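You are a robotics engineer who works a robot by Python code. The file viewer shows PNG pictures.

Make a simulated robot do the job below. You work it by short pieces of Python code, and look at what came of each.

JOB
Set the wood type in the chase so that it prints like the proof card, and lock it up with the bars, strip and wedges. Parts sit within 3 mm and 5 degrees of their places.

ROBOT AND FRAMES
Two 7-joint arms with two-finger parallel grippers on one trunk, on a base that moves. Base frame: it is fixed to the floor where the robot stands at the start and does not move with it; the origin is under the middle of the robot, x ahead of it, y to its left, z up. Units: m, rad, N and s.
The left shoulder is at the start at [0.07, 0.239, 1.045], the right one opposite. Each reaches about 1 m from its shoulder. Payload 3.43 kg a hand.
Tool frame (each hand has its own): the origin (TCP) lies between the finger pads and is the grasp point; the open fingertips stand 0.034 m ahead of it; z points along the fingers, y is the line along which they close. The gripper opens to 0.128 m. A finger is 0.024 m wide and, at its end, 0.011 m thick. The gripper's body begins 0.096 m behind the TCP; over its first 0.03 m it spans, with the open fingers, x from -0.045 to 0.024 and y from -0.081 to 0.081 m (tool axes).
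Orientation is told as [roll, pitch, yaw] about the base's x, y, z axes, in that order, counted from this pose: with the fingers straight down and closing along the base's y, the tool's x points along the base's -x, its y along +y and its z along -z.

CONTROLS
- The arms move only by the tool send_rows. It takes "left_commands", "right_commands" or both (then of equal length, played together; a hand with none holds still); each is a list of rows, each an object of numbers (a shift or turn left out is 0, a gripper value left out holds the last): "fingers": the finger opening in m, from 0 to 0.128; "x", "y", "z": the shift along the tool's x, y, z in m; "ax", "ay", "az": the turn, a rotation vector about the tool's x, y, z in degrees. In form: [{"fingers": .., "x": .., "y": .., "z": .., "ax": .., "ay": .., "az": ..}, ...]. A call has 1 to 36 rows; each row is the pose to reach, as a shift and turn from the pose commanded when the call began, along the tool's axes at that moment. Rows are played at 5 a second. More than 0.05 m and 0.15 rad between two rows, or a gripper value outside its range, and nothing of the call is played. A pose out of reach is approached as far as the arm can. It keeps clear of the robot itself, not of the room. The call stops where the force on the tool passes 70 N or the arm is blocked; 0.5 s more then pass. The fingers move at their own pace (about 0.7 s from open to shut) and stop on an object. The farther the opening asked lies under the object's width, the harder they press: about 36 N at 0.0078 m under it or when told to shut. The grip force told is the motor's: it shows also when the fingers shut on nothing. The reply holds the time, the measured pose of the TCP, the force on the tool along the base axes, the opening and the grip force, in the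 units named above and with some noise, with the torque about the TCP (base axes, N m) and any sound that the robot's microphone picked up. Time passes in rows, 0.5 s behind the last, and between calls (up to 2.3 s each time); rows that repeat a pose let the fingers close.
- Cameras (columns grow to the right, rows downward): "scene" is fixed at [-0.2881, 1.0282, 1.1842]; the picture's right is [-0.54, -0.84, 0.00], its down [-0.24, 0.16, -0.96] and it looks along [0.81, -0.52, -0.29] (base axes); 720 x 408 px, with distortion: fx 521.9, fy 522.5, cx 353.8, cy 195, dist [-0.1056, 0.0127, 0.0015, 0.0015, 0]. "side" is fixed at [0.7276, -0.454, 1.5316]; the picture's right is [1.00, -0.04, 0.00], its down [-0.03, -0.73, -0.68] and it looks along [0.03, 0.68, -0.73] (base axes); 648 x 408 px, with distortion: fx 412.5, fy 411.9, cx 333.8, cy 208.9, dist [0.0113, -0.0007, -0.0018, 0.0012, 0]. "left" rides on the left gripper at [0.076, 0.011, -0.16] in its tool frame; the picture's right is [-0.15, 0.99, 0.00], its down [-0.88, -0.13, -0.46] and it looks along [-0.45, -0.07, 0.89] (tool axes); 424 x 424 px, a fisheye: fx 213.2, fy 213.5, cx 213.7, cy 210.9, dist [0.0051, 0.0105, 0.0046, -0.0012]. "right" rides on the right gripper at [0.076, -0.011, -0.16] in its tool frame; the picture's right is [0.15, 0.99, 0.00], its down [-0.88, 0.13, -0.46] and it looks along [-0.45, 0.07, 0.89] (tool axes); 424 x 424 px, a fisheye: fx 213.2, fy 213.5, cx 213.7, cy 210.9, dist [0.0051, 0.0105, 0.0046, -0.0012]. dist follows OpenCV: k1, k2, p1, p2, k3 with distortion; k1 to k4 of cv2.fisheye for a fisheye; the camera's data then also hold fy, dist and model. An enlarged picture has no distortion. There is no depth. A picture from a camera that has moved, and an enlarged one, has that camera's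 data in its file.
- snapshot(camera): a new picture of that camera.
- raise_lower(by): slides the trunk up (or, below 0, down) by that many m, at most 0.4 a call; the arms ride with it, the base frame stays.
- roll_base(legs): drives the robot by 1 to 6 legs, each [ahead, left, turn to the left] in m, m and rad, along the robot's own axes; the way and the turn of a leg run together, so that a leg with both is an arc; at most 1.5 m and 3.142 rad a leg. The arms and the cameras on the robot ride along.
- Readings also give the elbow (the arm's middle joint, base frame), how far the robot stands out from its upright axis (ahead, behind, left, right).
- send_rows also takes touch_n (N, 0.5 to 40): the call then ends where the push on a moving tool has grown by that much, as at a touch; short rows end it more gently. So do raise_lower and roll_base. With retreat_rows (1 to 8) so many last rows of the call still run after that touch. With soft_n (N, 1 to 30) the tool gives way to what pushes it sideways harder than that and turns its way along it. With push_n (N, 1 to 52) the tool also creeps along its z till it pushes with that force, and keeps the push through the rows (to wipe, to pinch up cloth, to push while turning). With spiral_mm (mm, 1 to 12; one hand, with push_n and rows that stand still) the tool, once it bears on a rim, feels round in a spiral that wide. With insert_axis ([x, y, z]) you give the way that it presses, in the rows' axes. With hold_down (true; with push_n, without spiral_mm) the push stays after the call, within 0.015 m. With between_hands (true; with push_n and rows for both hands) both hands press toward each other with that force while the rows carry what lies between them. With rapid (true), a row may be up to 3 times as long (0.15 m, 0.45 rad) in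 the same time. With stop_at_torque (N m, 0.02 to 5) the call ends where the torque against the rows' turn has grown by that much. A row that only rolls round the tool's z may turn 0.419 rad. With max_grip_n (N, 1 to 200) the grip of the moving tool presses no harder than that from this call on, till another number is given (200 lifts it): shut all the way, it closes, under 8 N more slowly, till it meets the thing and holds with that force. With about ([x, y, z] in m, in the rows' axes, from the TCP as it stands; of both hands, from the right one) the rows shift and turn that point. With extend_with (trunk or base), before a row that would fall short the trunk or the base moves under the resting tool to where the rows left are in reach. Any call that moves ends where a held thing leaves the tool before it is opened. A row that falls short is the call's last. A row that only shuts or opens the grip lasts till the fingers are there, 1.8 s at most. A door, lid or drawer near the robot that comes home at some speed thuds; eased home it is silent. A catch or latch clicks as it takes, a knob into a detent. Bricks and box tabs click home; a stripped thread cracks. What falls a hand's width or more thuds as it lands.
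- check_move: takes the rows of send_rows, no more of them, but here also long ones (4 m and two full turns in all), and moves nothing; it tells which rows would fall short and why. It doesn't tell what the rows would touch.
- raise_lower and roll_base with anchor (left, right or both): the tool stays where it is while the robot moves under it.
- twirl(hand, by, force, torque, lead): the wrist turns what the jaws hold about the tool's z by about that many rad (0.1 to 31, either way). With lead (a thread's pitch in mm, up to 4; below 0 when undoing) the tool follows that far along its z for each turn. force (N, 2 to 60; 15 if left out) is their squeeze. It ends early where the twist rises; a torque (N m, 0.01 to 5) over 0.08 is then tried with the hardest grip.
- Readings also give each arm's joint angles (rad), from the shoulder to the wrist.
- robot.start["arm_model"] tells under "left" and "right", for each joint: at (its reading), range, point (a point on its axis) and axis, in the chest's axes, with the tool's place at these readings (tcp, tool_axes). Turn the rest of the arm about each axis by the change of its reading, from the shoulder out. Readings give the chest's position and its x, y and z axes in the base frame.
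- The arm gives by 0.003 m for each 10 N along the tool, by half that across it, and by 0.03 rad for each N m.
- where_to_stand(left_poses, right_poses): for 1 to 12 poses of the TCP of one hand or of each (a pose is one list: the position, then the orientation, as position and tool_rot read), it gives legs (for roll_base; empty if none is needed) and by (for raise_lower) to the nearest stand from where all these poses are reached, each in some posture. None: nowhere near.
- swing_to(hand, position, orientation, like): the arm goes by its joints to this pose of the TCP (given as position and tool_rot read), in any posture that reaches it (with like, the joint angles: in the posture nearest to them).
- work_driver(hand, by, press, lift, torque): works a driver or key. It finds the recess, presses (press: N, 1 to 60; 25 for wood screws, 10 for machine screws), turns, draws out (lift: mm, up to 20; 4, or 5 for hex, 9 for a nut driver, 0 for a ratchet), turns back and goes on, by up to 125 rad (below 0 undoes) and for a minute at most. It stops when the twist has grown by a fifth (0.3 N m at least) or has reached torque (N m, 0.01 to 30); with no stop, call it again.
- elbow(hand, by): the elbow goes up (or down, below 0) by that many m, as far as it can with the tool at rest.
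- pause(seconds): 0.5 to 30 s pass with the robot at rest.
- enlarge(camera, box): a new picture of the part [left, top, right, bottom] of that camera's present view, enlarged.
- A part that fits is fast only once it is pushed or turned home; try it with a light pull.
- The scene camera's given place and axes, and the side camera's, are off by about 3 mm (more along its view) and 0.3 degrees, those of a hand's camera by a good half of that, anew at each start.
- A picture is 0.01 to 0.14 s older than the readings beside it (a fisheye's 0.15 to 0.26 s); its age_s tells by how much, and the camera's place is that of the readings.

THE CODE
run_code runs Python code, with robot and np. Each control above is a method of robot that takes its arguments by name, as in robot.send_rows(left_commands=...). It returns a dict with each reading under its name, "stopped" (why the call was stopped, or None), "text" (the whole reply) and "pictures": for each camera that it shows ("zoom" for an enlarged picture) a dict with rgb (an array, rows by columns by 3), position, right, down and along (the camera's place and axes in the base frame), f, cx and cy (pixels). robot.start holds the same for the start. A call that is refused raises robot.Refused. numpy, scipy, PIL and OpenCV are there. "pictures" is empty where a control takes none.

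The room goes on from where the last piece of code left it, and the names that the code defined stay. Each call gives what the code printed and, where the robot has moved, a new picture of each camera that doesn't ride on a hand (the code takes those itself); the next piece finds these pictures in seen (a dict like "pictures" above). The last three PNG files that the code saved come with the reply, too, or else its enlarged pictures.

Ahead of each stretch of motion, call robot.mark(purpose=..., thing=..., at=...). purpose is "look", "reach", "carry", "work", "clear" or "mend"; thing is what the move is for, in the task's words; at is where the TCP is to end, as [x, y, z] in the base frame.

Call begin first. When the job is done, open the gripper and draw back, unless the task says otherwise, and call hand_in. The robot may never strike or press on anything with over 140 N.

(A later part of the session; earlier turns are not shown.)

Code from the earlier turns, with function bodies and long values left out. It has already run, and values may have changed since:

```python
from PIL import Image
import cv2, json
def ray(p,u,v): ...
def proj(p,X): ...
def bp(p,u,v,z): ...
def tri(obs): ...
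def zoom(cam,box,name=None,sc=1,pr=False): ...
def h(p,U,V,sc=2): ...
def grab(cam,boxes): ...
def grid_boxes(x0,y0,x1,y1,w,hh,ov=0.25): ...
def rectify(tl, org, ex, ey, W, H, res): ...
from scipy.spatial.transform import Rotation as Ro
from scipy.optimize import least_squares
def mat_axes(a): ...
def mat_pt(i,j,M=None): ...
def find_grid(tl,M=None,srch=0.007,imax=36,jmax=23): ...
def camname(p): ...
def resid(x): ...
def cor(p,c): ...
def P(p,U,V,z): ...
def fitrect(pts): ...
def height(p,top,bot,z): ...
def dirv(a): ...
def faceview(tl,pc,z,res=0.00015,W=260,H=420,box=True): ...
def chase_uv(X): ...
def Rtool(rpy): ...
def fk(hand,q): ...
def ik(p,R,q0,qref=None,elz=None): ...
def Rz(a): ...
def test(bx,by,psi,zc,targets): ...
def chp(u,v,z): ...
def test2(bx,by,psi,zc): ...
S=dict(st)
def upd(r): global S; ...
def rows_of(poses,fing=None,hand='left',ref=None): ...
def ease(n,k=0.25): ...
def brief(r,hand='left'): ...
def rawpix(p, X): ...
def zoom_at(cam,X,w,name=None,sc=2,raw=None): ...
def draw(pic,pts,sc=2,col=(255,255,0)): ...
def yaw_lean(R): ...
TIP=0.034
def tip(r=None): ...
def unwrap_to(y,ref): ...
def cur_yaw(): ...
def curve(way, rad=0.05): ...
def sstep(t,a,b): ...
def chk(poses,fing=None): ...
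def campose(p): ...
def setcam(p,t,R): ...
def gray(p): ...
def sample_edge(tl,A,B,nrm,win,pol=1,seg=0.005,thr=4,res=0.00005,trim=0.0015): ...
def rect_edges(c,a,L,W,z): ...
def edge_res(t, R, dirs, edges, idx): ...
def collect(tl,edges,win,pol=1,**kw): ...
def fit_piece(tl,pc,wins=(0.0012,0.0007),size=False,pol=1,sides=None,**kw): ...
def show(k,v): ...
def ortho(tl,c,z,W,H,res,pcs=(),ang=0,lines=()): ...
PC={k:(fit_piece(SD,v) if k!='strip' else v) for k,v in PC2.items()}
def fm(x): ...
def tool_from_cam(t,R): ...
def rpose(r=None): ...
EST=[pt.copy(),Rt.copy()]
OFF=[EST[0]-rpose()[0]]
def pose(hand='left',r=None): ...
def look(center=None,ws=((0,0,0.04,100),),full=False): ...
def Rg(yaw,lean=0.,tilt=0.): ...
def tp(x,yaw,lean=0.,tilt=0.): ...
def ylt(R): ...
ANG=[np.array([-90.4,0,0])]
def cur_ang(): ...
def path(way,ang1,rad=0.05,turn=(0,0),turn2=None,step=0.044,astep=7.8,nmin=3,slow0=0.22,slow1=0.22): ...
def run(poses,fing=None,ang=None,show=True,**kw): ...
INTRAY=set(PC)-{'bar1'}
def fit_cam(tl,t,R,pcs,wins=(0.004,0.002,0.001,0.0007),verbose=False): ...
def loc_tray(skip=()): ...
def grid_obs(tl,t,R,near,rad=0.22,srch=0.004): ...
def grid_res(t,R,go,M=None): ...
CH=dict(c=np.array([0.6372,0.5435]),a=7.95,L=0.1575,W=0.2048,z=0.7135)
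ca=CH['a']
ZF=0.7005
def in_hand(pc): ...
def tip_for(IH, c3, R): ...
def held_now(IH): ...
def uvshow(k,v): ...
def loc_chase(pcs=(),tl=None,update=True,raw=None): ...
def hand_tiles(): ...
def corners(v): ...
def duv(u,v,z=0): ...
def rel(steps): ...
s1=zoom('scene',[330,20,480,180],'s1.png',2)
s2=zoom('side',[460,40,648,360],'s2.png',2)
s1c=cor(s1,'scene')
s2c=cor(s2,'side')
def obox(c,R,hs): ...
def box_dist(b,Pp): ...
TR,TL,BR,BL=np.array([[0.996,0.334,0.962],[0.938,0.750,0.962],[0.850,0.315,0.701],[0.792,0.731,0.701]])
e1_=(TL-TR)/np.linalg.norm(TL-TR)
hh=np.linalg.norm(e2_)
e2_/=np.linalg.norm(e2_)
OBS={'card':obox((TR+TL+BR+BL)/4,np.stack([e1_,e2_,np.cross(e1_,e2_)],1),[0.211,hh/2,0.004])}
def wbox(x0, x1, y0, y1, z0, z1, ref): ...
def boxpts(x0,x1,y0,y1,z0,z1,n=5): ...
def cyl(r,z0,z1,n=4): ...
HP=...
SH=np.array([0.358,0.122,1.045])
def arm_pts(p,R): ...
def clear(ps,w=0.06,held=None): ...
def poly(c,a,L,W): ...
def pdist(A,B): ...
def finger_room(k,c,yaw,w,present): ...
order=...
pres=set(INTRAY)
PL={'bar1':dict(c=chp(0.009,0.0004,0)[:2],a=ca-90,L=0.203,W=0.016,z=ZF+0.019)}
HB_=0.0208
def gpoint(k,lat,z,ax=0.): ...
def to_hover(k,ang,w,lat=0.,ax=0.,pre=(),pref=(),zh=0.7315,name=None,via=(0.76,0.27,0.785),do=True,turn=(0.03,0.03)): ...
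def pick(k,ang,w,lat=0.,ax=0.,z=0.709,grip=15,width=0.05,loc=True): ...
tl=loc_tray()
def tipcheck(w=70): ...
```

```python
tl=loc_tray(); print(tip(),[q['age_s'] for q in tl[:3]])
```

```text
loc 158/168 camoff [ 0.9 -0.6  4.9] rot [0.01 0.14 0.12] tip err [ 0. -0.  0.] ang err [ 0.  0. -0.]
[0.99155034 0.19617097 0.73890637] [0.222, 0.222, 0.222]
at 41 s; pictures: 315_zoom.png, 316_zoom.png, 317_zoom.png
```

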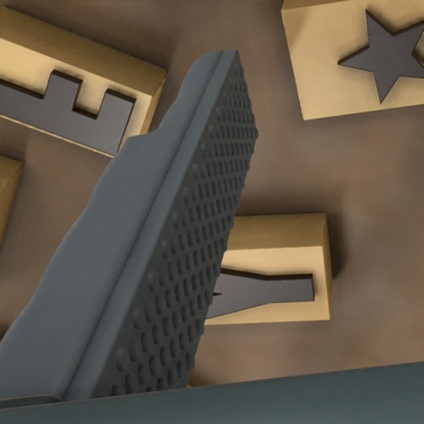

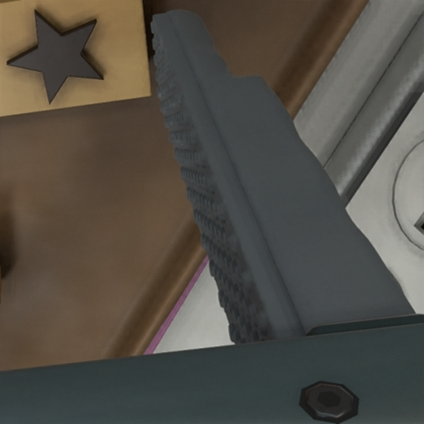

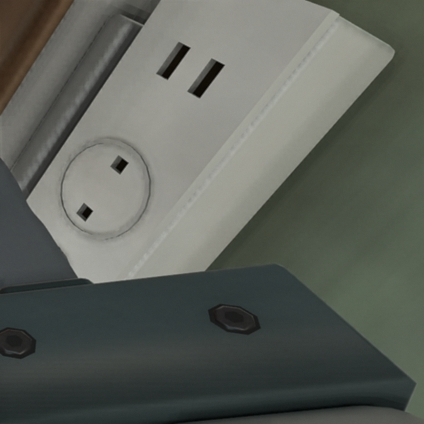

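```python
EST[0][2]-=0.0050; OFF[0]=EST[0]-rpose()[0]
def settle(ps,fr=None):
    # ease into the last pose so that the (late) pictures show the arm at rest
    a,b=ps[-2],ps[-1]; mid=(b[0]+(a[0]-b[0])*0.15,b[1]); out=ps[:-1]+[mid,b,b]
    return out if fr is None else (out,np.r_[fr,fr[-1],fr[-1]])
_path=path
def path(*a,**k):
    ps,fr=_path(*a,**k); return settle(ps,fr)
ang=[PC['star']['a']+90]
IH,tl,v=pick('star',ang,0.058,loc=False)
tipcheck()
```

```text
t42.3 stop=None tipW [0.9958 0.1974 0.709 ] read-est [-1.   1.1 -0.6] F [-0.02, 0.33, -0.23] T [0.0, 0.02, -0.01] w 0.0584 g 0.1 q [83, 50, -89, 77, 87, -85, -14] el [0.71 0.37 1.01]
t43.3 stop=None tipW [0.9958 0.1974 0.709 ] read-est [-0.7  1.1 -0.8] F [0.14, 0.19, 0.2] T [0.02, 0.02, -0.02] w 0.0494 g 13.5 q [83, 50, -89, 77, 87, -85, -14] el [0.71 0.38 1.01]
loc 133/137 camoff [ 0.5  0.4 -0.6] rot [-0.    0.15  0.16] tip err [1.7 0.5 0.5] ang err [-0.03 -0.07 -0.23]
 in hand (tool x,y,z mm) [  1.2  -0.  -10.3] ang -0.03 [6, 1, 9, 9]
at 43 s; pictures: scene, side, fs.png, fc.png
```

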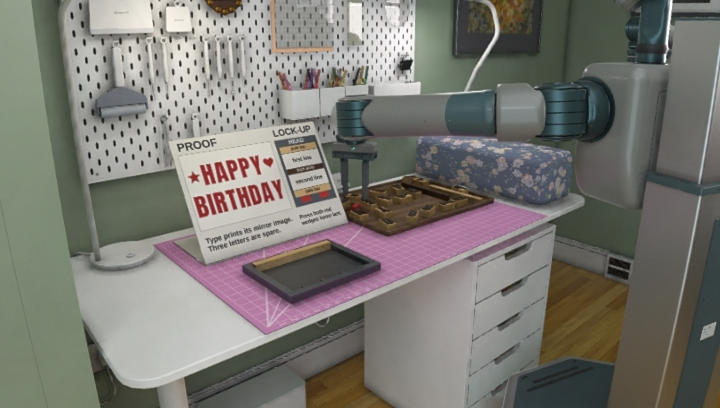

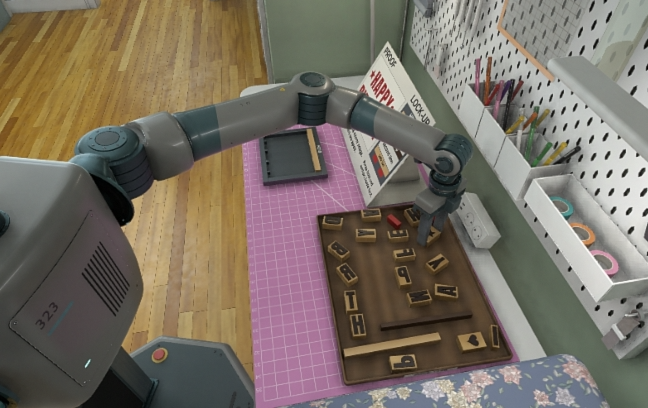

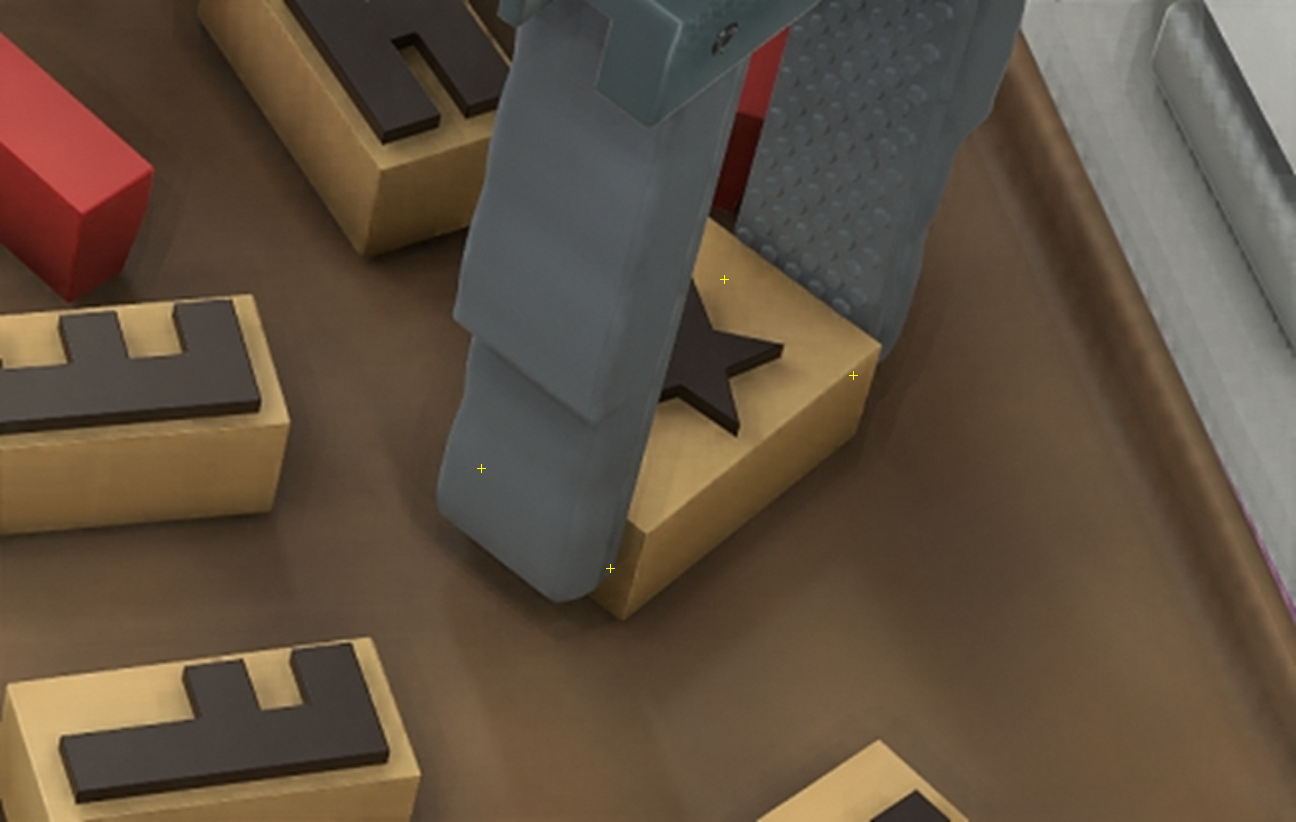

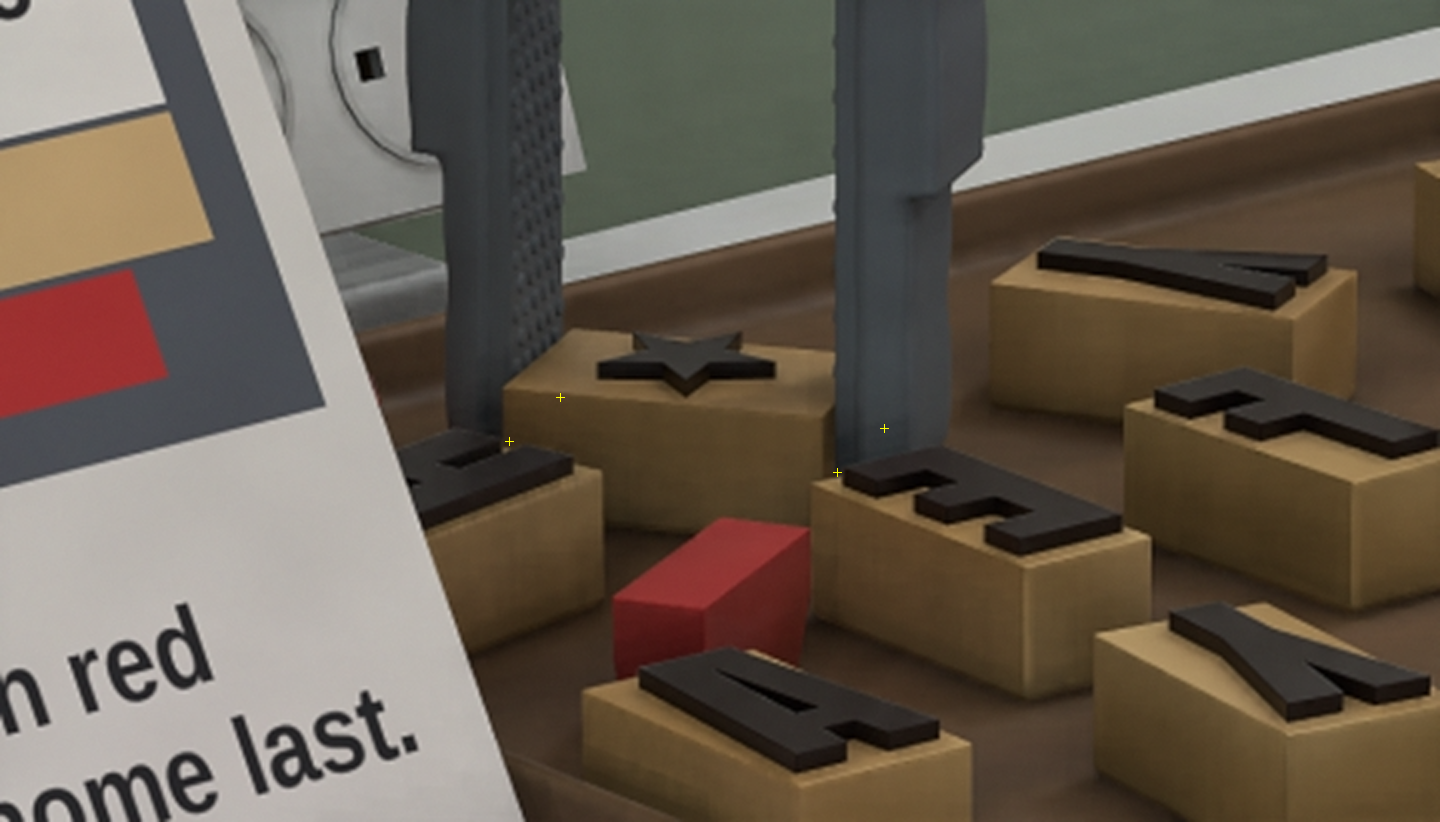

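```python
def ang_for(IH,a,nom):
    R=Rz(a)@IH['R'].T; s=least_squares(lambda x:Ro.from_matrix(Rg(*x).T@R).as_rotvec(),np.r_[nom,0,0][:3].astype(float)); assert s.cost<1e-6 and abs(s.x[0]-nom[0])<10; return s.x
def held_pts(IH,H=0.021):
    return IH['o']+[0,0,TIP]+boxpts(-IH['L']/2,IH['L']/2,-IH['W']/2,IH['W']/2,-H,0,4)@IH['R'].T
def carry(k,IH,u,v,zb,nom,H=HB_,a=None,name=None,via=(0.75,0.27,0.79),turn=(0.035,0.03),zc=0.777):
    ang=ang_for(IH,ca if a is None else a,nom); R=Rg(*ang); g=tip_for(IH,chp(u,v,ZF+H+zb),R); t0=tip()
    ps,fr=path([np.r_[t0[:2],0.772],via,np.r_[g[:2],zc],g],ang,rad=[0.03,0.15,0.028],turn=turn)
    c=clear(ps,0.05,held_pts(IH)); print(k,len(ps),'rows, clearance',c)
    assert all(x[0]>0.008 for x in c[0].values()) and len(ps)<=36
    t=robot.check_move(left_commands=rows_of(ps))['text']
    if not t.startswith('every row'): print(t); raise RuntimeError('reach')
    robot.mark(purpose='carry',thing=name or k,at=(ps[-1][0]-[0,0,zb]).tolist())
    r=run(ps,ang=ang); assert not r['stopped']
def survey(IH=None,keys=(),img=True,c=None,res=0.0002):
    tl=loc_chase()
    for k in keys:
        PL[k]=fit_piece(tl,PL[k],wins=(0.002,0.001,0.0007)); uvshow('  '+k,PL[k])
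    hb=None
    if IH is not None:
        pr=held_now(IH); hb=fit_piece(tl,pr,wins=(0.0012,0.0007)); uvshow('  held pred',pr); uvshow('  held seen',hb)
    if img:
        Image.fromarray(ortho(tl,CH['c'] if c is None else c,ZF+HB_,1250,1000,res,list(PL.values()),ang=ca)).save('o.png')
    return tl,hb
U1=0.059; VR=-CH['W']/2
carry('star',IH,U1,VR+0.016+0.008,0.012,[98],name='star block')
tl,hb=survey(IH,['bar1'])
```

```text
star 25 rows, clearance ({'card': (0.026, 0), 'cups': (0.023, 1), 'socket': (0.046, 0)}, np.float64(0.646))
t48.5 stop=None tipW [0.6674 0.4698 0.723 ] read-est [ 0.5 -1.3  1.6] F [-0.4, 0.7, -0.1] T [-0.01, -0.01, -0.01] w 0.0494 g 14.0 q [87, 106, -95, 117, 86, -82, 118] el [0.34 0.55 1.04]
loc 61 pts med 0.13 camoff [-2.1 -1.   1.1] rot [-0.03  0.17 -0.03] tip err(u,v,z) [0.5 0.6 1.3] ang err [0.63 0.15 0.09] walls(head,foot,left,right) [(-0.02, 8), (0.33, 8), None, (-0.02, 13)]
  bar1: u 9.3 v 0.6 ztop 19.0 ang -90.5 [3, 0, 10, 19] 0.06
  held pred: u 59.5 v -77.9 ztop 34.1 ang 0.1 None 0
  held seen: u 60.0 v -78.0 ztop 34.1 ang 0.4 [5, 0, 5, 9] 0.11
at 49 s; pictures: scene, side, o.png
```

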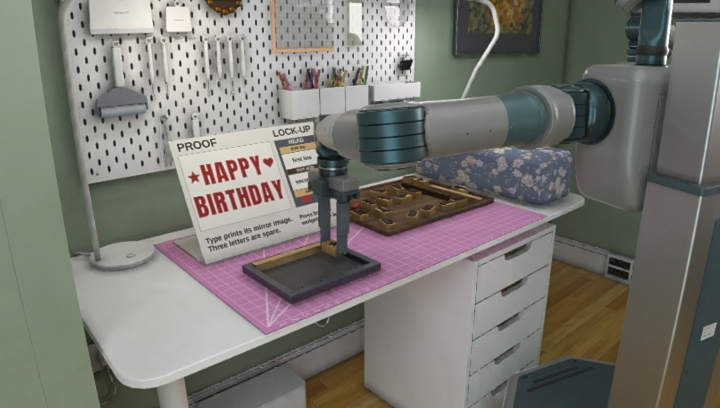

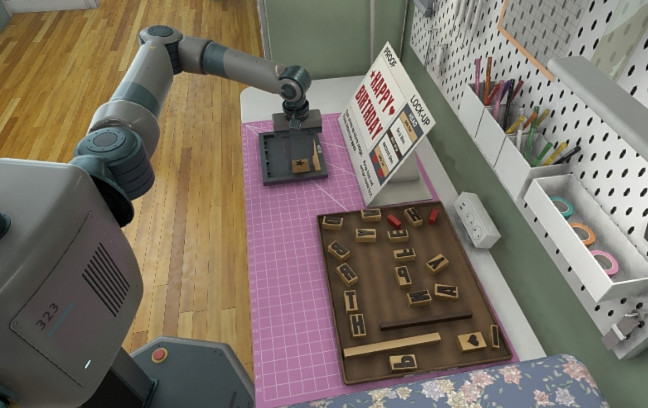

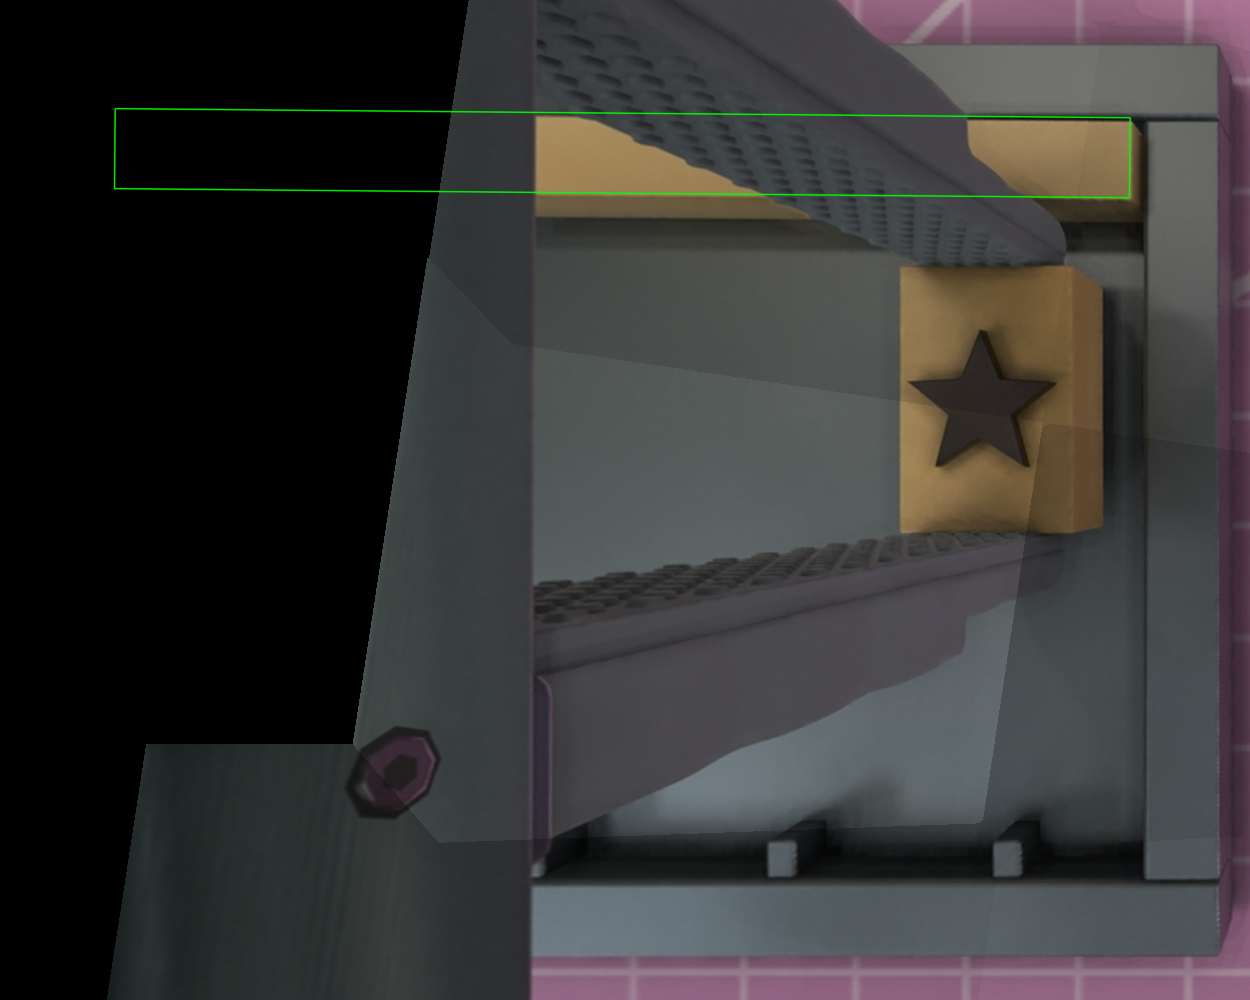

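```python
def seat(IH,u,vc,nom,H=HB_,zs=0.0009,over=0.0012,touch=2.0,first=None,g0=0.003):
    """lower beside, then slide right (-v) until the piece's centre would be at vc"""
    ang=ang_for(IH,ca,nom); R=Rg(*ang); now=held_now(IH); uv=chase_uv(now['c']); zb=now['z']-ZF-H
    vs=vc+g0 if first is None else first
    pts=[(u,(uv[1]+vs)/2,zb-0.003),(u,vs,max(zs+0.002,zb*0.45)),(u,vs,zs+0.0008)]
    v=vs
    while v>vc+0.0045: v=max(v-0.004,vc+0.003); pts.append((u,v,zs))
    pts+=[(u,vc+0.0014,zs),(u,vc+0.0002,zs),(u,vc-over/2,zs),(u,vc-over,zs)]
    ps=[tp(tip_for(IH,chp(a,b,ZF+H+z),R),*ang) for a,b,z in pts]
    r=run(ps+[ps[-1]],ang=ang,touch_n=touch,show=False); print(' seat:',(r['stopped'] or 'no stop')[:18],'of',len(ps)+1,'F',r['left_wrist_force'])
    if r['stopped']:
        # the stop lies on the rows' line: keep the planned height and orientation
        EST[1]=R
    return r
seat(IH,U1,VR+0.016,[98])
tl,hb=survey(IH,img=False)
r=run(rel([(0,0,-0.8),(0,0,-1.5),(0,0,-2.2),(0,0,-2.8)]),touch_n=2)
tl,hb=survey(IH,img=False)
e2=zoom_at('scene',tip(),70,'e2.png')
```

```text
>> ["stopped in row 5 (left hand): the force on the tool changed by as much as was asked; the commanded pose now lies on the row's line, as far along as the tool got"]
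 seat: stopped in row 5 ( of 8 F [-0.3, -0.5, 1.2]
loc 61 pts med 0.15 camoff [-2.3 -2.5  0.5] rot [ 0.01  0.09 -0.01] tip err(u,v,z) [ 0.1 -1.3 -1. ] ang err [-0.21 -0.22  0.08] walls(head,foot,left,right) [(-0.25, 6), (0.27, 7), None, (0.07, 13)]
  held pred: u 59.3 v -85.4 ztop 21.1 ang 0.1 None 0
  held seen: u 59.7 v -85.4 ztop 21.1 ang 0.2 [5, 0, 9, 9] 0.04
t51.0 stop=stopped in row 2 (left hand): the force on the tool changed by as much as was asked; the commanded pose now lies on the row's line, as far along as the tool got tipW [0.6683 0.4628 0.7113] read-est [0. 0. 0.] F [-0.3, 0.6, 0.4] T [0.04, 0.02, -0.03] w 0.0494 g 13.8 q [86, 106, -97, 117, 86, -80, 119] el [0.35 0.55 1.04]
   >> ["stopped in row 2 (left hand): the force on the tool changed by as much as was asked; the commanded pose now lies on the row's line, as far along as the tool got"]
loc 63 pts med 0.15 camoff [-2.3 -2.3  0.6] rot [-0.03  0.08  0.02] tip err(u,v,z) [0.  0.1 0. ] ang err [0.13 0.04 0.04] walls(head,foot,left,right) [(-0.24, 6), (0.3, 7), None, (0.07, 13)]
  held pred: u 59.1 v -85.2 ztop 21.2 ang 0.1 None 0
  held seen: u 59.5 v -85.3 ztop 21.2 ang 0.3 [5, 0, 9, 9] 0.04
at 51 s; pictures: scene, side, e2.png
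```

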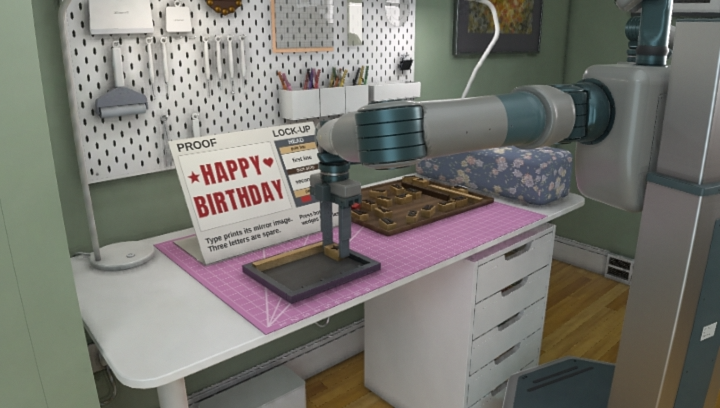

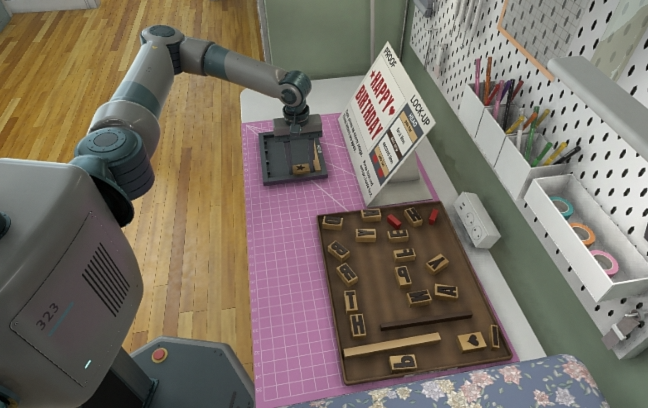

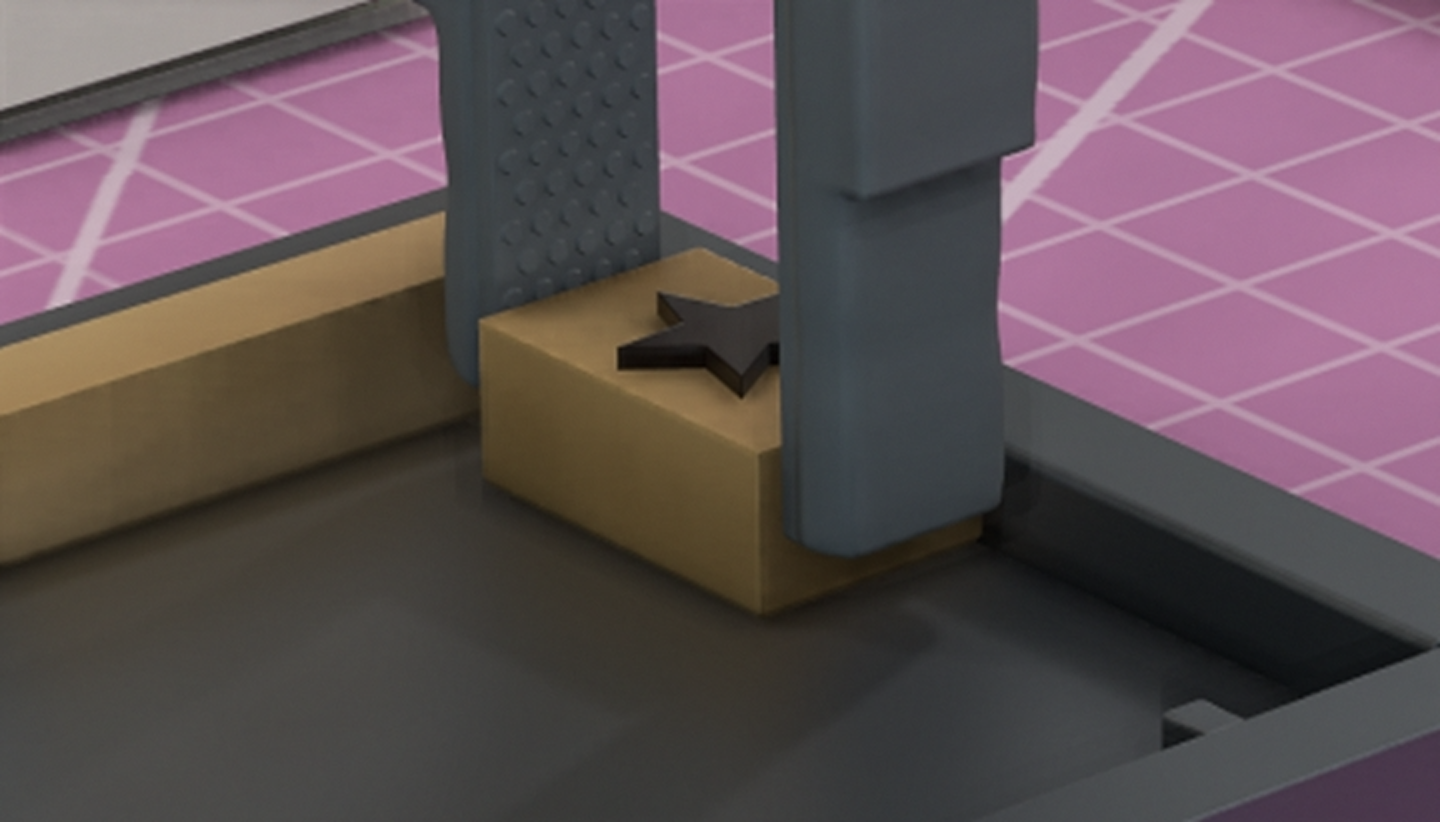

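```python
ZF=0.7009; PL['bar1']['z']=ZF+0.019
def release(k,hb,w):
    PL[k]=dict(hb,z=ZF+HB_ if k not in('strip','bar2') else ZF+0.019); p=pose()
    robot.mark(purpose='clear',thing=k,at=p[0].tolist())
    return dict(pre=[p],pref=[w])
ang=[PC['H2']['a']-180]
to_hover('H2',ang,0.037,name='letter H of HAPPY',via=(0.72,0.25,0.785),**release('star',hb,0.055))
IH,tl,v=pick('H2',ang,0.037,width=0.027)
Image.fromarray(ortho(tl,v['c'],0.7198,700,700,0.0002,[PC[k] for k in INTRAY]+[v])).save('o.png')
```

```text
H2 30 rows, clearance ({}, np.float64(0.469))
left hand would fall short: row 26, 27, 28, 29, 30 (row 26: joint 3, 7 at its end (1 is at the shoulder); short by 0.015 m and 3.159 rad; another posture of the arm reaches the last pose; with extend_with the robot looks for a place from which the rows are in reach)
Traceback (most recent call last):
  File "code46", line 8, in <module>
    to_hover('H2',ang,0.037,name='letter H of HAPPY',via=(0.72,0.25,0.785),**release('star',hb,0.055))
    ~~~~~~~~^^^^^^^^^^^^^^^^^^^^^^^^^^^^^^^^^^^^^^^^^^^^^^^^^^^^^^^^^^^^^^^^^^^^^^^^^^^^^^^^^^^^^^^^^^
  File "code40", line 21, in to_hover
    if not t.startswith('every row'): print(t); raise RuntimeError('reach')
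                                                ^^^^^^^^^^^^^^^^^^^^^^^^^^^
RuntimeError: reach
at 51 s; pictures: scene, side
```

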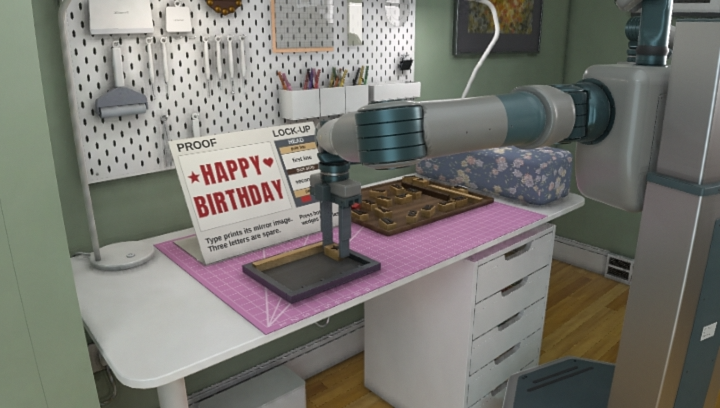

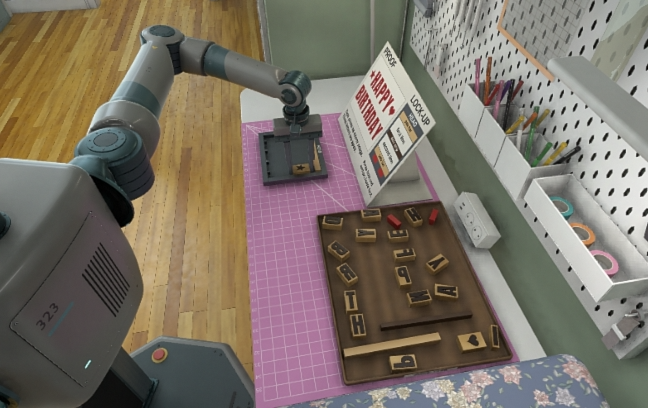

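```python
def rows_of(poses,fing=None,hand='left',ref=None):
    p0,R0_=ref or pose(hand); rows=[]; wp=np.zeros(3)
    for i,(p,R) in enumerate(poses):
        d=R0_.T@(p-p0); w=np.degrees(Ro.from_matrix(R0_.T@R).as_rotvec()); n=np.linalg.norm(w)
        if n>1:
            w2=w-360*w/n
            if np.linalg.norm(w2-wp)<np.linalg.norm(w-wp): w=w2
        wp=w
        row=dict(x=float(d[0]),y=float(d[1]),z=float(d[2]),ax=float(w[0]),ay=float(w[1]),az=float(w[2]))
        if fing is not None:
            f=fing[i] if hasattr(fing,'__len__') else fing
            if f is not None: row['fingers']=float(f)
        rows.append(row)
    return rows
to_hover('H2',ang,0.037,name='letter H of HAPPY',via=(0.72,0.25,0.785),**release('star',hb,0.055))
IH,tl,v=pick('H2',ang,0.037,width=0.027)
Image.fromarray(ortho(tl,v['c'],0.7198,700,700,0.0002,[PC[k] for k in INTRAY]+[v])).save('o.png')
```

```text
H2 30 rows, clearance ({}, np.float64(0.469))
t57.5 stop=None tipW [ 0.795  -0.0428  0.7315] read-est [-1.9 -2.   1. ] F [-0.7, -0.6, -0.7] T [0.0, 0.01, -0.01] w 0.037 g 0.1 q [85, 37, -89, 117, 85, -90, 3] el [0.75 0.29 1.  ]
loc 134/136 camoff [1.6 0.1 0.1] rot [ 0.06 -0.    0.06] tip err [-2.  -2.3  2.9] ang err [-0.16 -0.14 -0.09]
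 piece moved 0.21 -0.17 [5, 5, 9, 9]
t59.3 stop=None tipW [ 0.795  -0.0428  0.709 ] read-est [-0.1  0.4  1.3] F [0.14, -0.38, -0.18] T [0.0, 0.01, -0.03] w 0.037 g 0.0 q [84, 37, -91, 116, 83, -88, 2] el [0.75 0.29 1.  ]
t60.3 stop=None tipW [ 0.795  -0.0428  0.709 ] read-est [-0.5  0.3  1.5] F [-0.12, -0.22, -0.09] T [0.02, -0.04, -0.02] w 0.0262 g 13.9 q [84, 37, -91, 116, 83, -88, 2] el [0.75 0.29 1.  ]
loc 133/133 camoff [ 1.2 -0.3 -0.9] rot [ 0.06 -0.03 -0.05] tip err [-0.6  1.   0.2] ang err [ 0.05  0.17 -0.09]
 in hand (tool x,y,z mm) [ -0.9  -0.2 -10.6] ang -0.16 [5, 5, 9, 5]
at 60 s; pictures: scene, side, o.png
```

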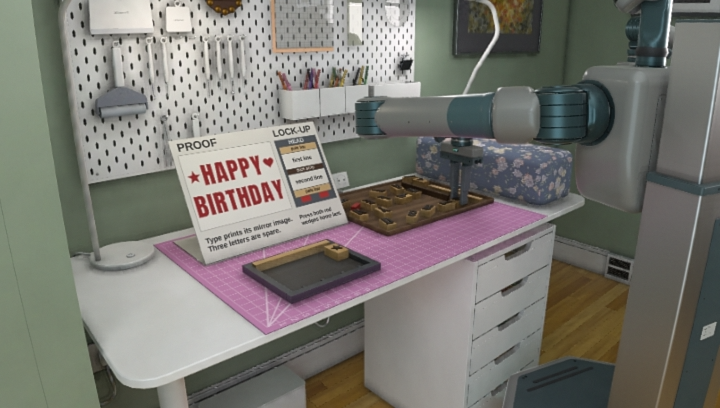

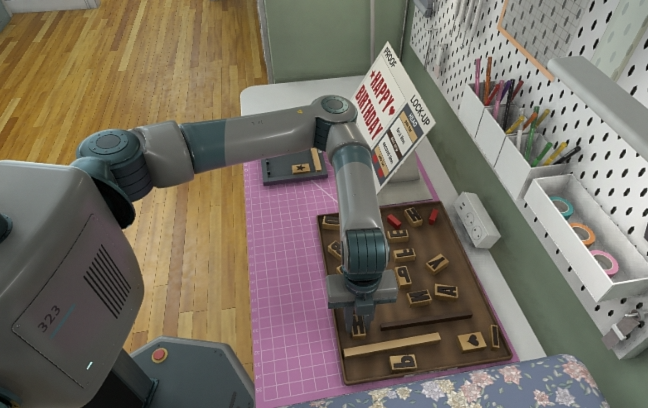

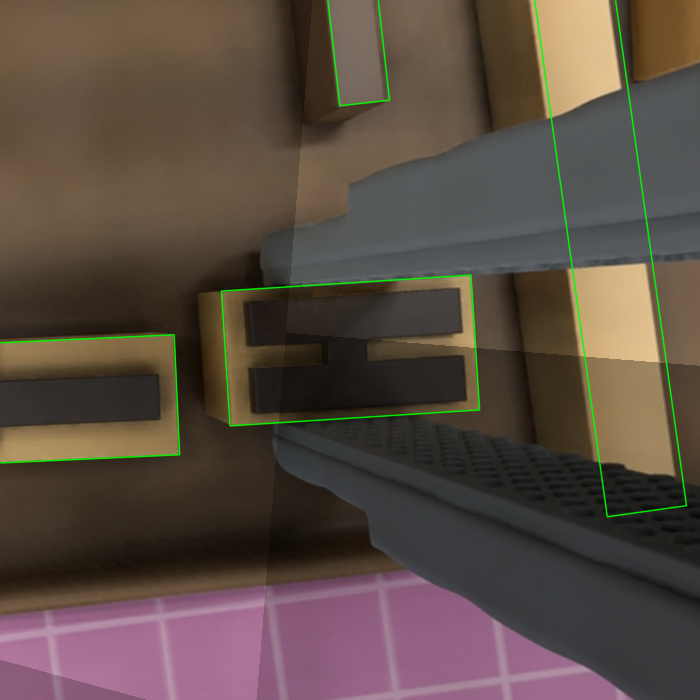

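```python
ct=[cor(q,'scene') for q in grab('scene',grid_boxes(175,140,300,230,100,57))]
ex=(BR-BL)/np.linalg.norm(BR-BL); ey=(BL-TL)/np.linalg.norm(BL-TL)
Image.fromarray(rectify(ct,TL+ey*0.03,ex,ey,1500,1050,0.0002)).save('card.png')
```

```text
at 60 s; pictures: card.png
```

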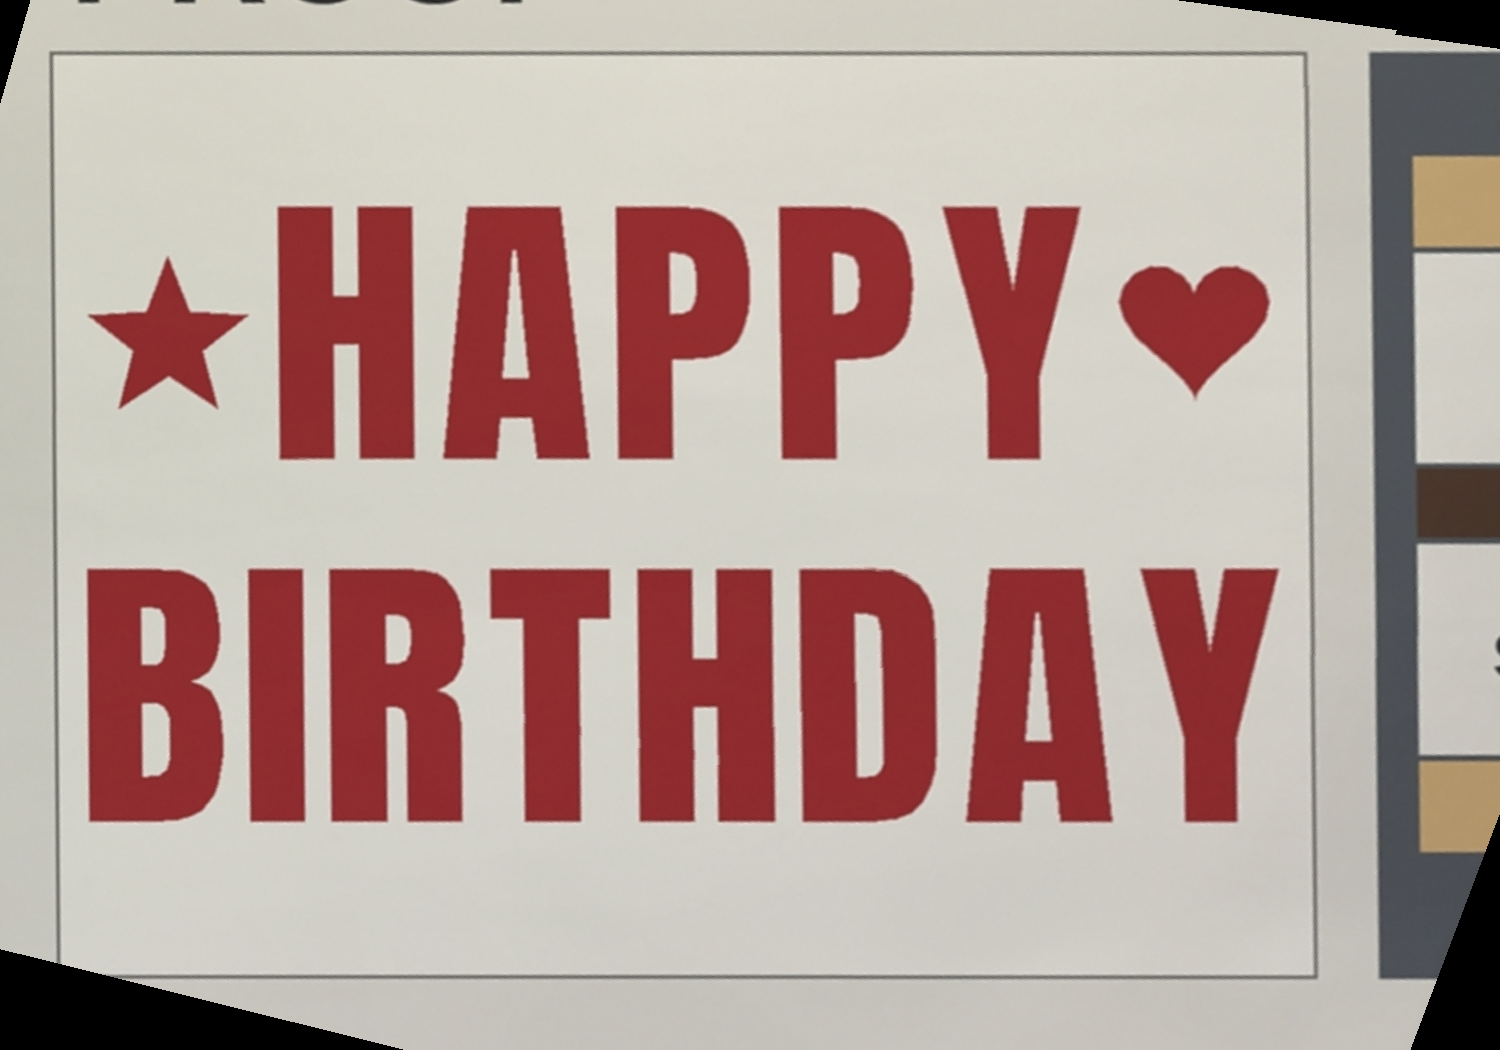

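```python
def lower(IH,u,v,nom,H=HB_,touch=2.0,a=None,extra=0.0008,**kw):
    ang=ang_for(IH,ca if a is None else a,nom); R=Rg(*ang); zb=held_now(IH)['z']-ZF-H
    zs=[zb-0.002]+list(np.arange(zb-0.0065,0.003,-0.0045))+[0.0018,0.0004,-extra]
    ps=[tp(tip_for(IH,chp(u,v,ZF+H+z),R),*ang) for z in zs]
    r=run(ps+[ps[-1]],ang=ang,touch_n=touch,show=False,**kw); print(' lower:',(r['stopped'] or 'no stop')[:18],'of',len(ps)+1,'F',r['left_wrist_force'])
    if r['stopped']: EST[1]=R
    return r
def run(poses,fing=None,ang=None,show=True,**kw):
    r=upd(robot.send_rows(left_commands=rows_of(poses,fing),**kw))
    if r['stopped']:
        p,R=rpose(); EST[0]=p+OFF[0]; EST[1]=R
    else: EST[0],EST[1]=poses[-1][0].copy(),poses[-1][1].copy()
    if ang is not None: ANG[0]=np.r_[ang,0,0][:3].astype(float)
    if show:
        print(f"t{r['t']} stop={(r['stopped'] or '-')[:60]} F {r.get('left_mean force',r['left_wrist_force'])} w {r['left_grip_width']} g {r['left_finger_force']} q {np.degrees(r['left_joint angles']).round(0).astype(int).tolist()} el {np.round(r['left_elbow'],2)}")
    ex=[l for l in r['text'].split('\n') if not l.startswith(('t:','left_','right_','trunk','robot x','stands','chest','left joints allow')) and 'changed by as much as was asked' not in l]
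    if ex: print('   >>',ex)
    return r
vH=-0.0693+0.0165+0.0135
carry('H2',IH,0.0595,vH,0.015,[-172],name='letter H of HAPPY',via=(0.72,0.25,0.79))
tl,hb=survey(IH,['star'],img=False)
lower(IH,chase_uv(PL['star']['c'])[0],vH,[-172])
tl,hb=survey(IH)
```

```text
H2 19 rows, clearance ({}, np.float64(0.493))
t64.5 stop=- F [-0.2, -0.3, 0.1] w 0.0262 g 13.7 q [86, 108, -95, 111, 88, -81, -159] el [0.33 0.55 1.04]
loc 82 pts med 0.16 camoff [ 0.5 -3.7 -0.8] rot [-0.18  0.12  0.01] tip err(u,v,z) [-0.8  1.6 -2.4] ang err [-0.16  0.16  0.33] walls(head,foot,left,right) [(-0.52, 17), (0.27, 15), (-0.31, 12), (0.33, 8)]
  star: u 59.0 v -85.4 ztop 20.8 ang 0.0 [6, 5, 6, 9] 0.04
  held pred: u 58.7 v -37.7 ztop 33.4 ang 0.3 None 0
  held seen: u 58.6 v -37.7 ztop 33.4 ang 0.1 [3, 5, 4, 5] 0.05
 lower: no stop of 6 F [-0.9, 0.0, -0.1]
loc 74 pts med 0.14 camoff [ 0.3 -2.  -0.4] rot [-0.07  0.   -0.02] tip err(u,v,z) [ 0.1 -0.2  1.6] ang err [ 0.2   0.04 -0.15] walls(head,foot,left,right) [(-0.49, 17), None, (-0.29, 12), (0.21, 10)]
  held pred: u 59.1 v -39.5 ztop 21.6 ang -0.1 None 0
  held seen: u 59.2 v -39.8 ztop 21.6 ang 0.4 [5, 5, 7, 2] 0.09
at 66 s; pictures: scene, side, o.png
```

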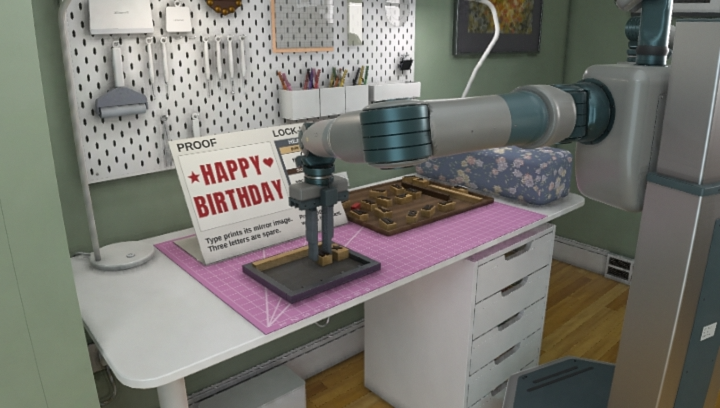

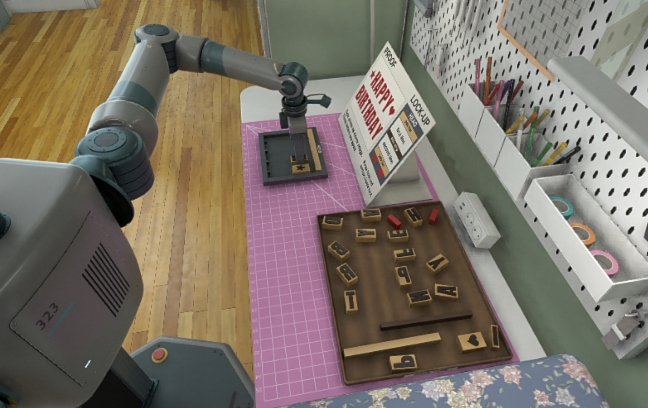

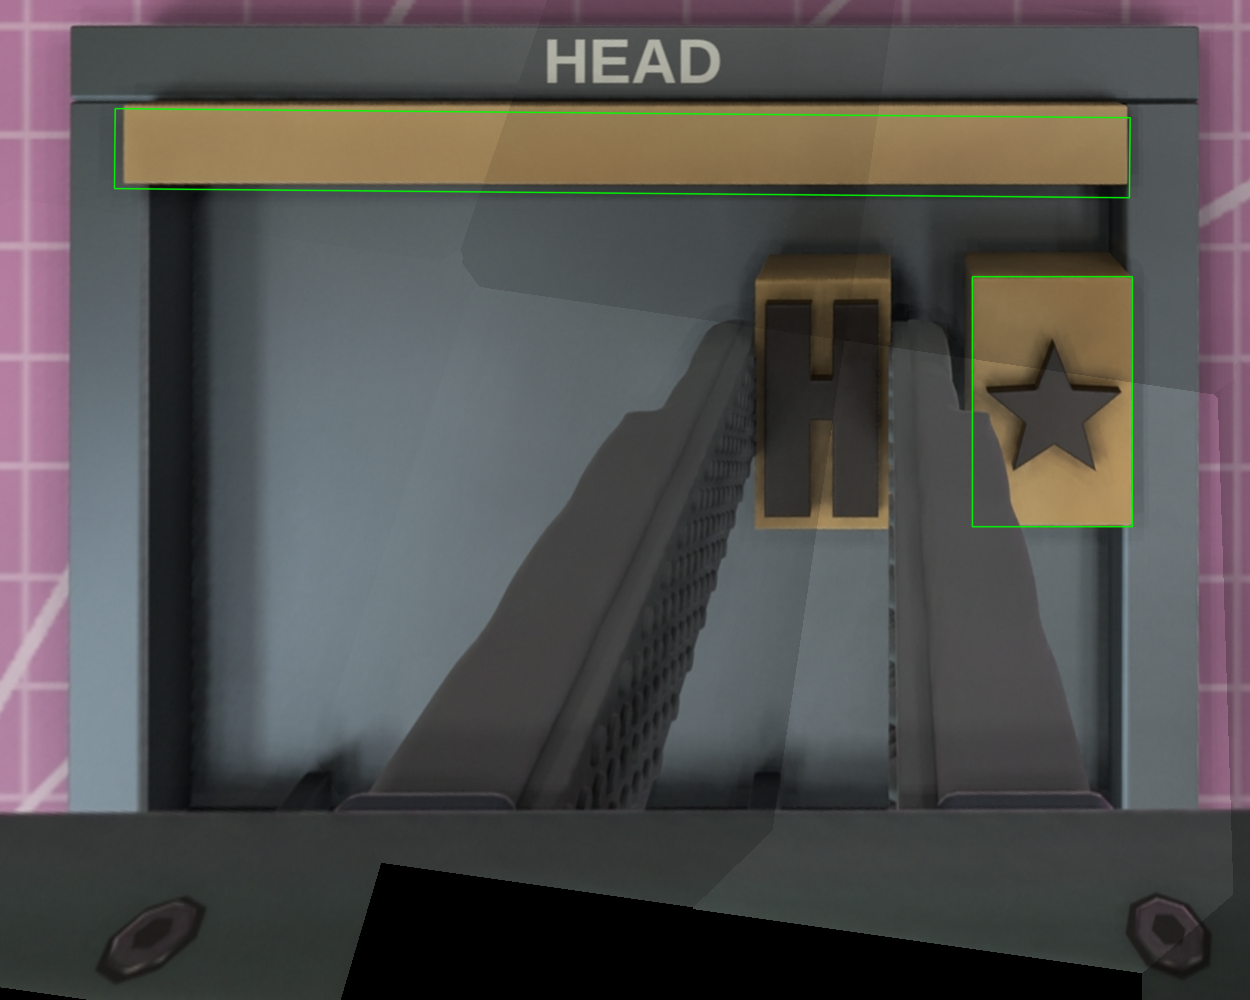

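```python
def release(k,hb,w,dz=0.):
    PL[k]=dict(hb,z=ZF+HB_ if k not in('strip','bar2') else ZF+0.019); p=pose()
    robot.mark(purpose='clear',thing=k,at=p[0].tolist())
    if dz<0.0003: return dict(pre=[p],pref=[w])
    q=(p[0]-[0,0,dz],p[1]); return dict(pre=[q,q],pref=[None,w])
PL['bar1']=fit_piece(tl,dict(PL['bar1'],c=chp(0.0082,0,0)[:2],a=ca-90),wins=(0.002,0.001,0.0007));uvshow('bar1',PL['bar1'])
ang=[PC['A2']['a']-270]
to_hover('A2',ang,0.056,lat=0.0003,ax=-0.0012,zh=0.729,name='letter A of HAPPY',via=(0.80,0.24,0.785),**release('H2',hb,0.032,0.0007))
IH,tl,v=pick('A2',ang,0.056,lat=0.0003,ax=-0.0012)
Image.fromarray(ortho(tl,v['c'],0.7198,700,700,0.0002,[PC[k] for k in INTRAY]+[v])).save('o.png')
```

```text
bar1: u 7.8 v 0.5 ztop 19.0 ang -90.0 [3, 3, 40, 40] 0.03
A2 22 rows, clearance ({'cups': (0.033, 16), 'tape': (0.043, 17)}, np.float64(0.653))
t70.6 stop=- F [0.5, 0.5, 0.5] w 0.0561 g 0.0 q [87, 34, -89, 76, 87, -88, -50] el [0.76 0.27 1.01]
loc 110/105 camoff [ 0.2 -1.8  1.4] rot [-0.   -0.05  0.09] tip err [-2.3 -2.8  2.2] ang err [-0.1  -0.07  0.11]
 piece moved 0.07 -0.16 [5, 5, 9, 9]
t72.1 stop=- F [-0.19, -0.08, 0.0] w 0.0561 g 0.1 q [85, 34, -90, 75, 86, -86, -51] el [0.76 0.27 1.  ]
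t72.9 stop=- F [-0.13, -0.2, 0.06] w 0.0495 g 13.8 q [85, 34, -90, 75, 86, -86, -51] el [0.76 0.27 1.  ]
loc 95/93 camoff [ 1.4 -2.  -0. ] rot [-0.03 -0.14  0.02] tip err [ 1.2  0.7 -1.9] ang err [-0.07 -0.19 -0.01]
 in hand (tool x,y,z mm) [ -0.7   0.  -12.7] ang -0.17 [5, 0, 9, 9]
at 73 s; pictures: scene, side, o.png
```

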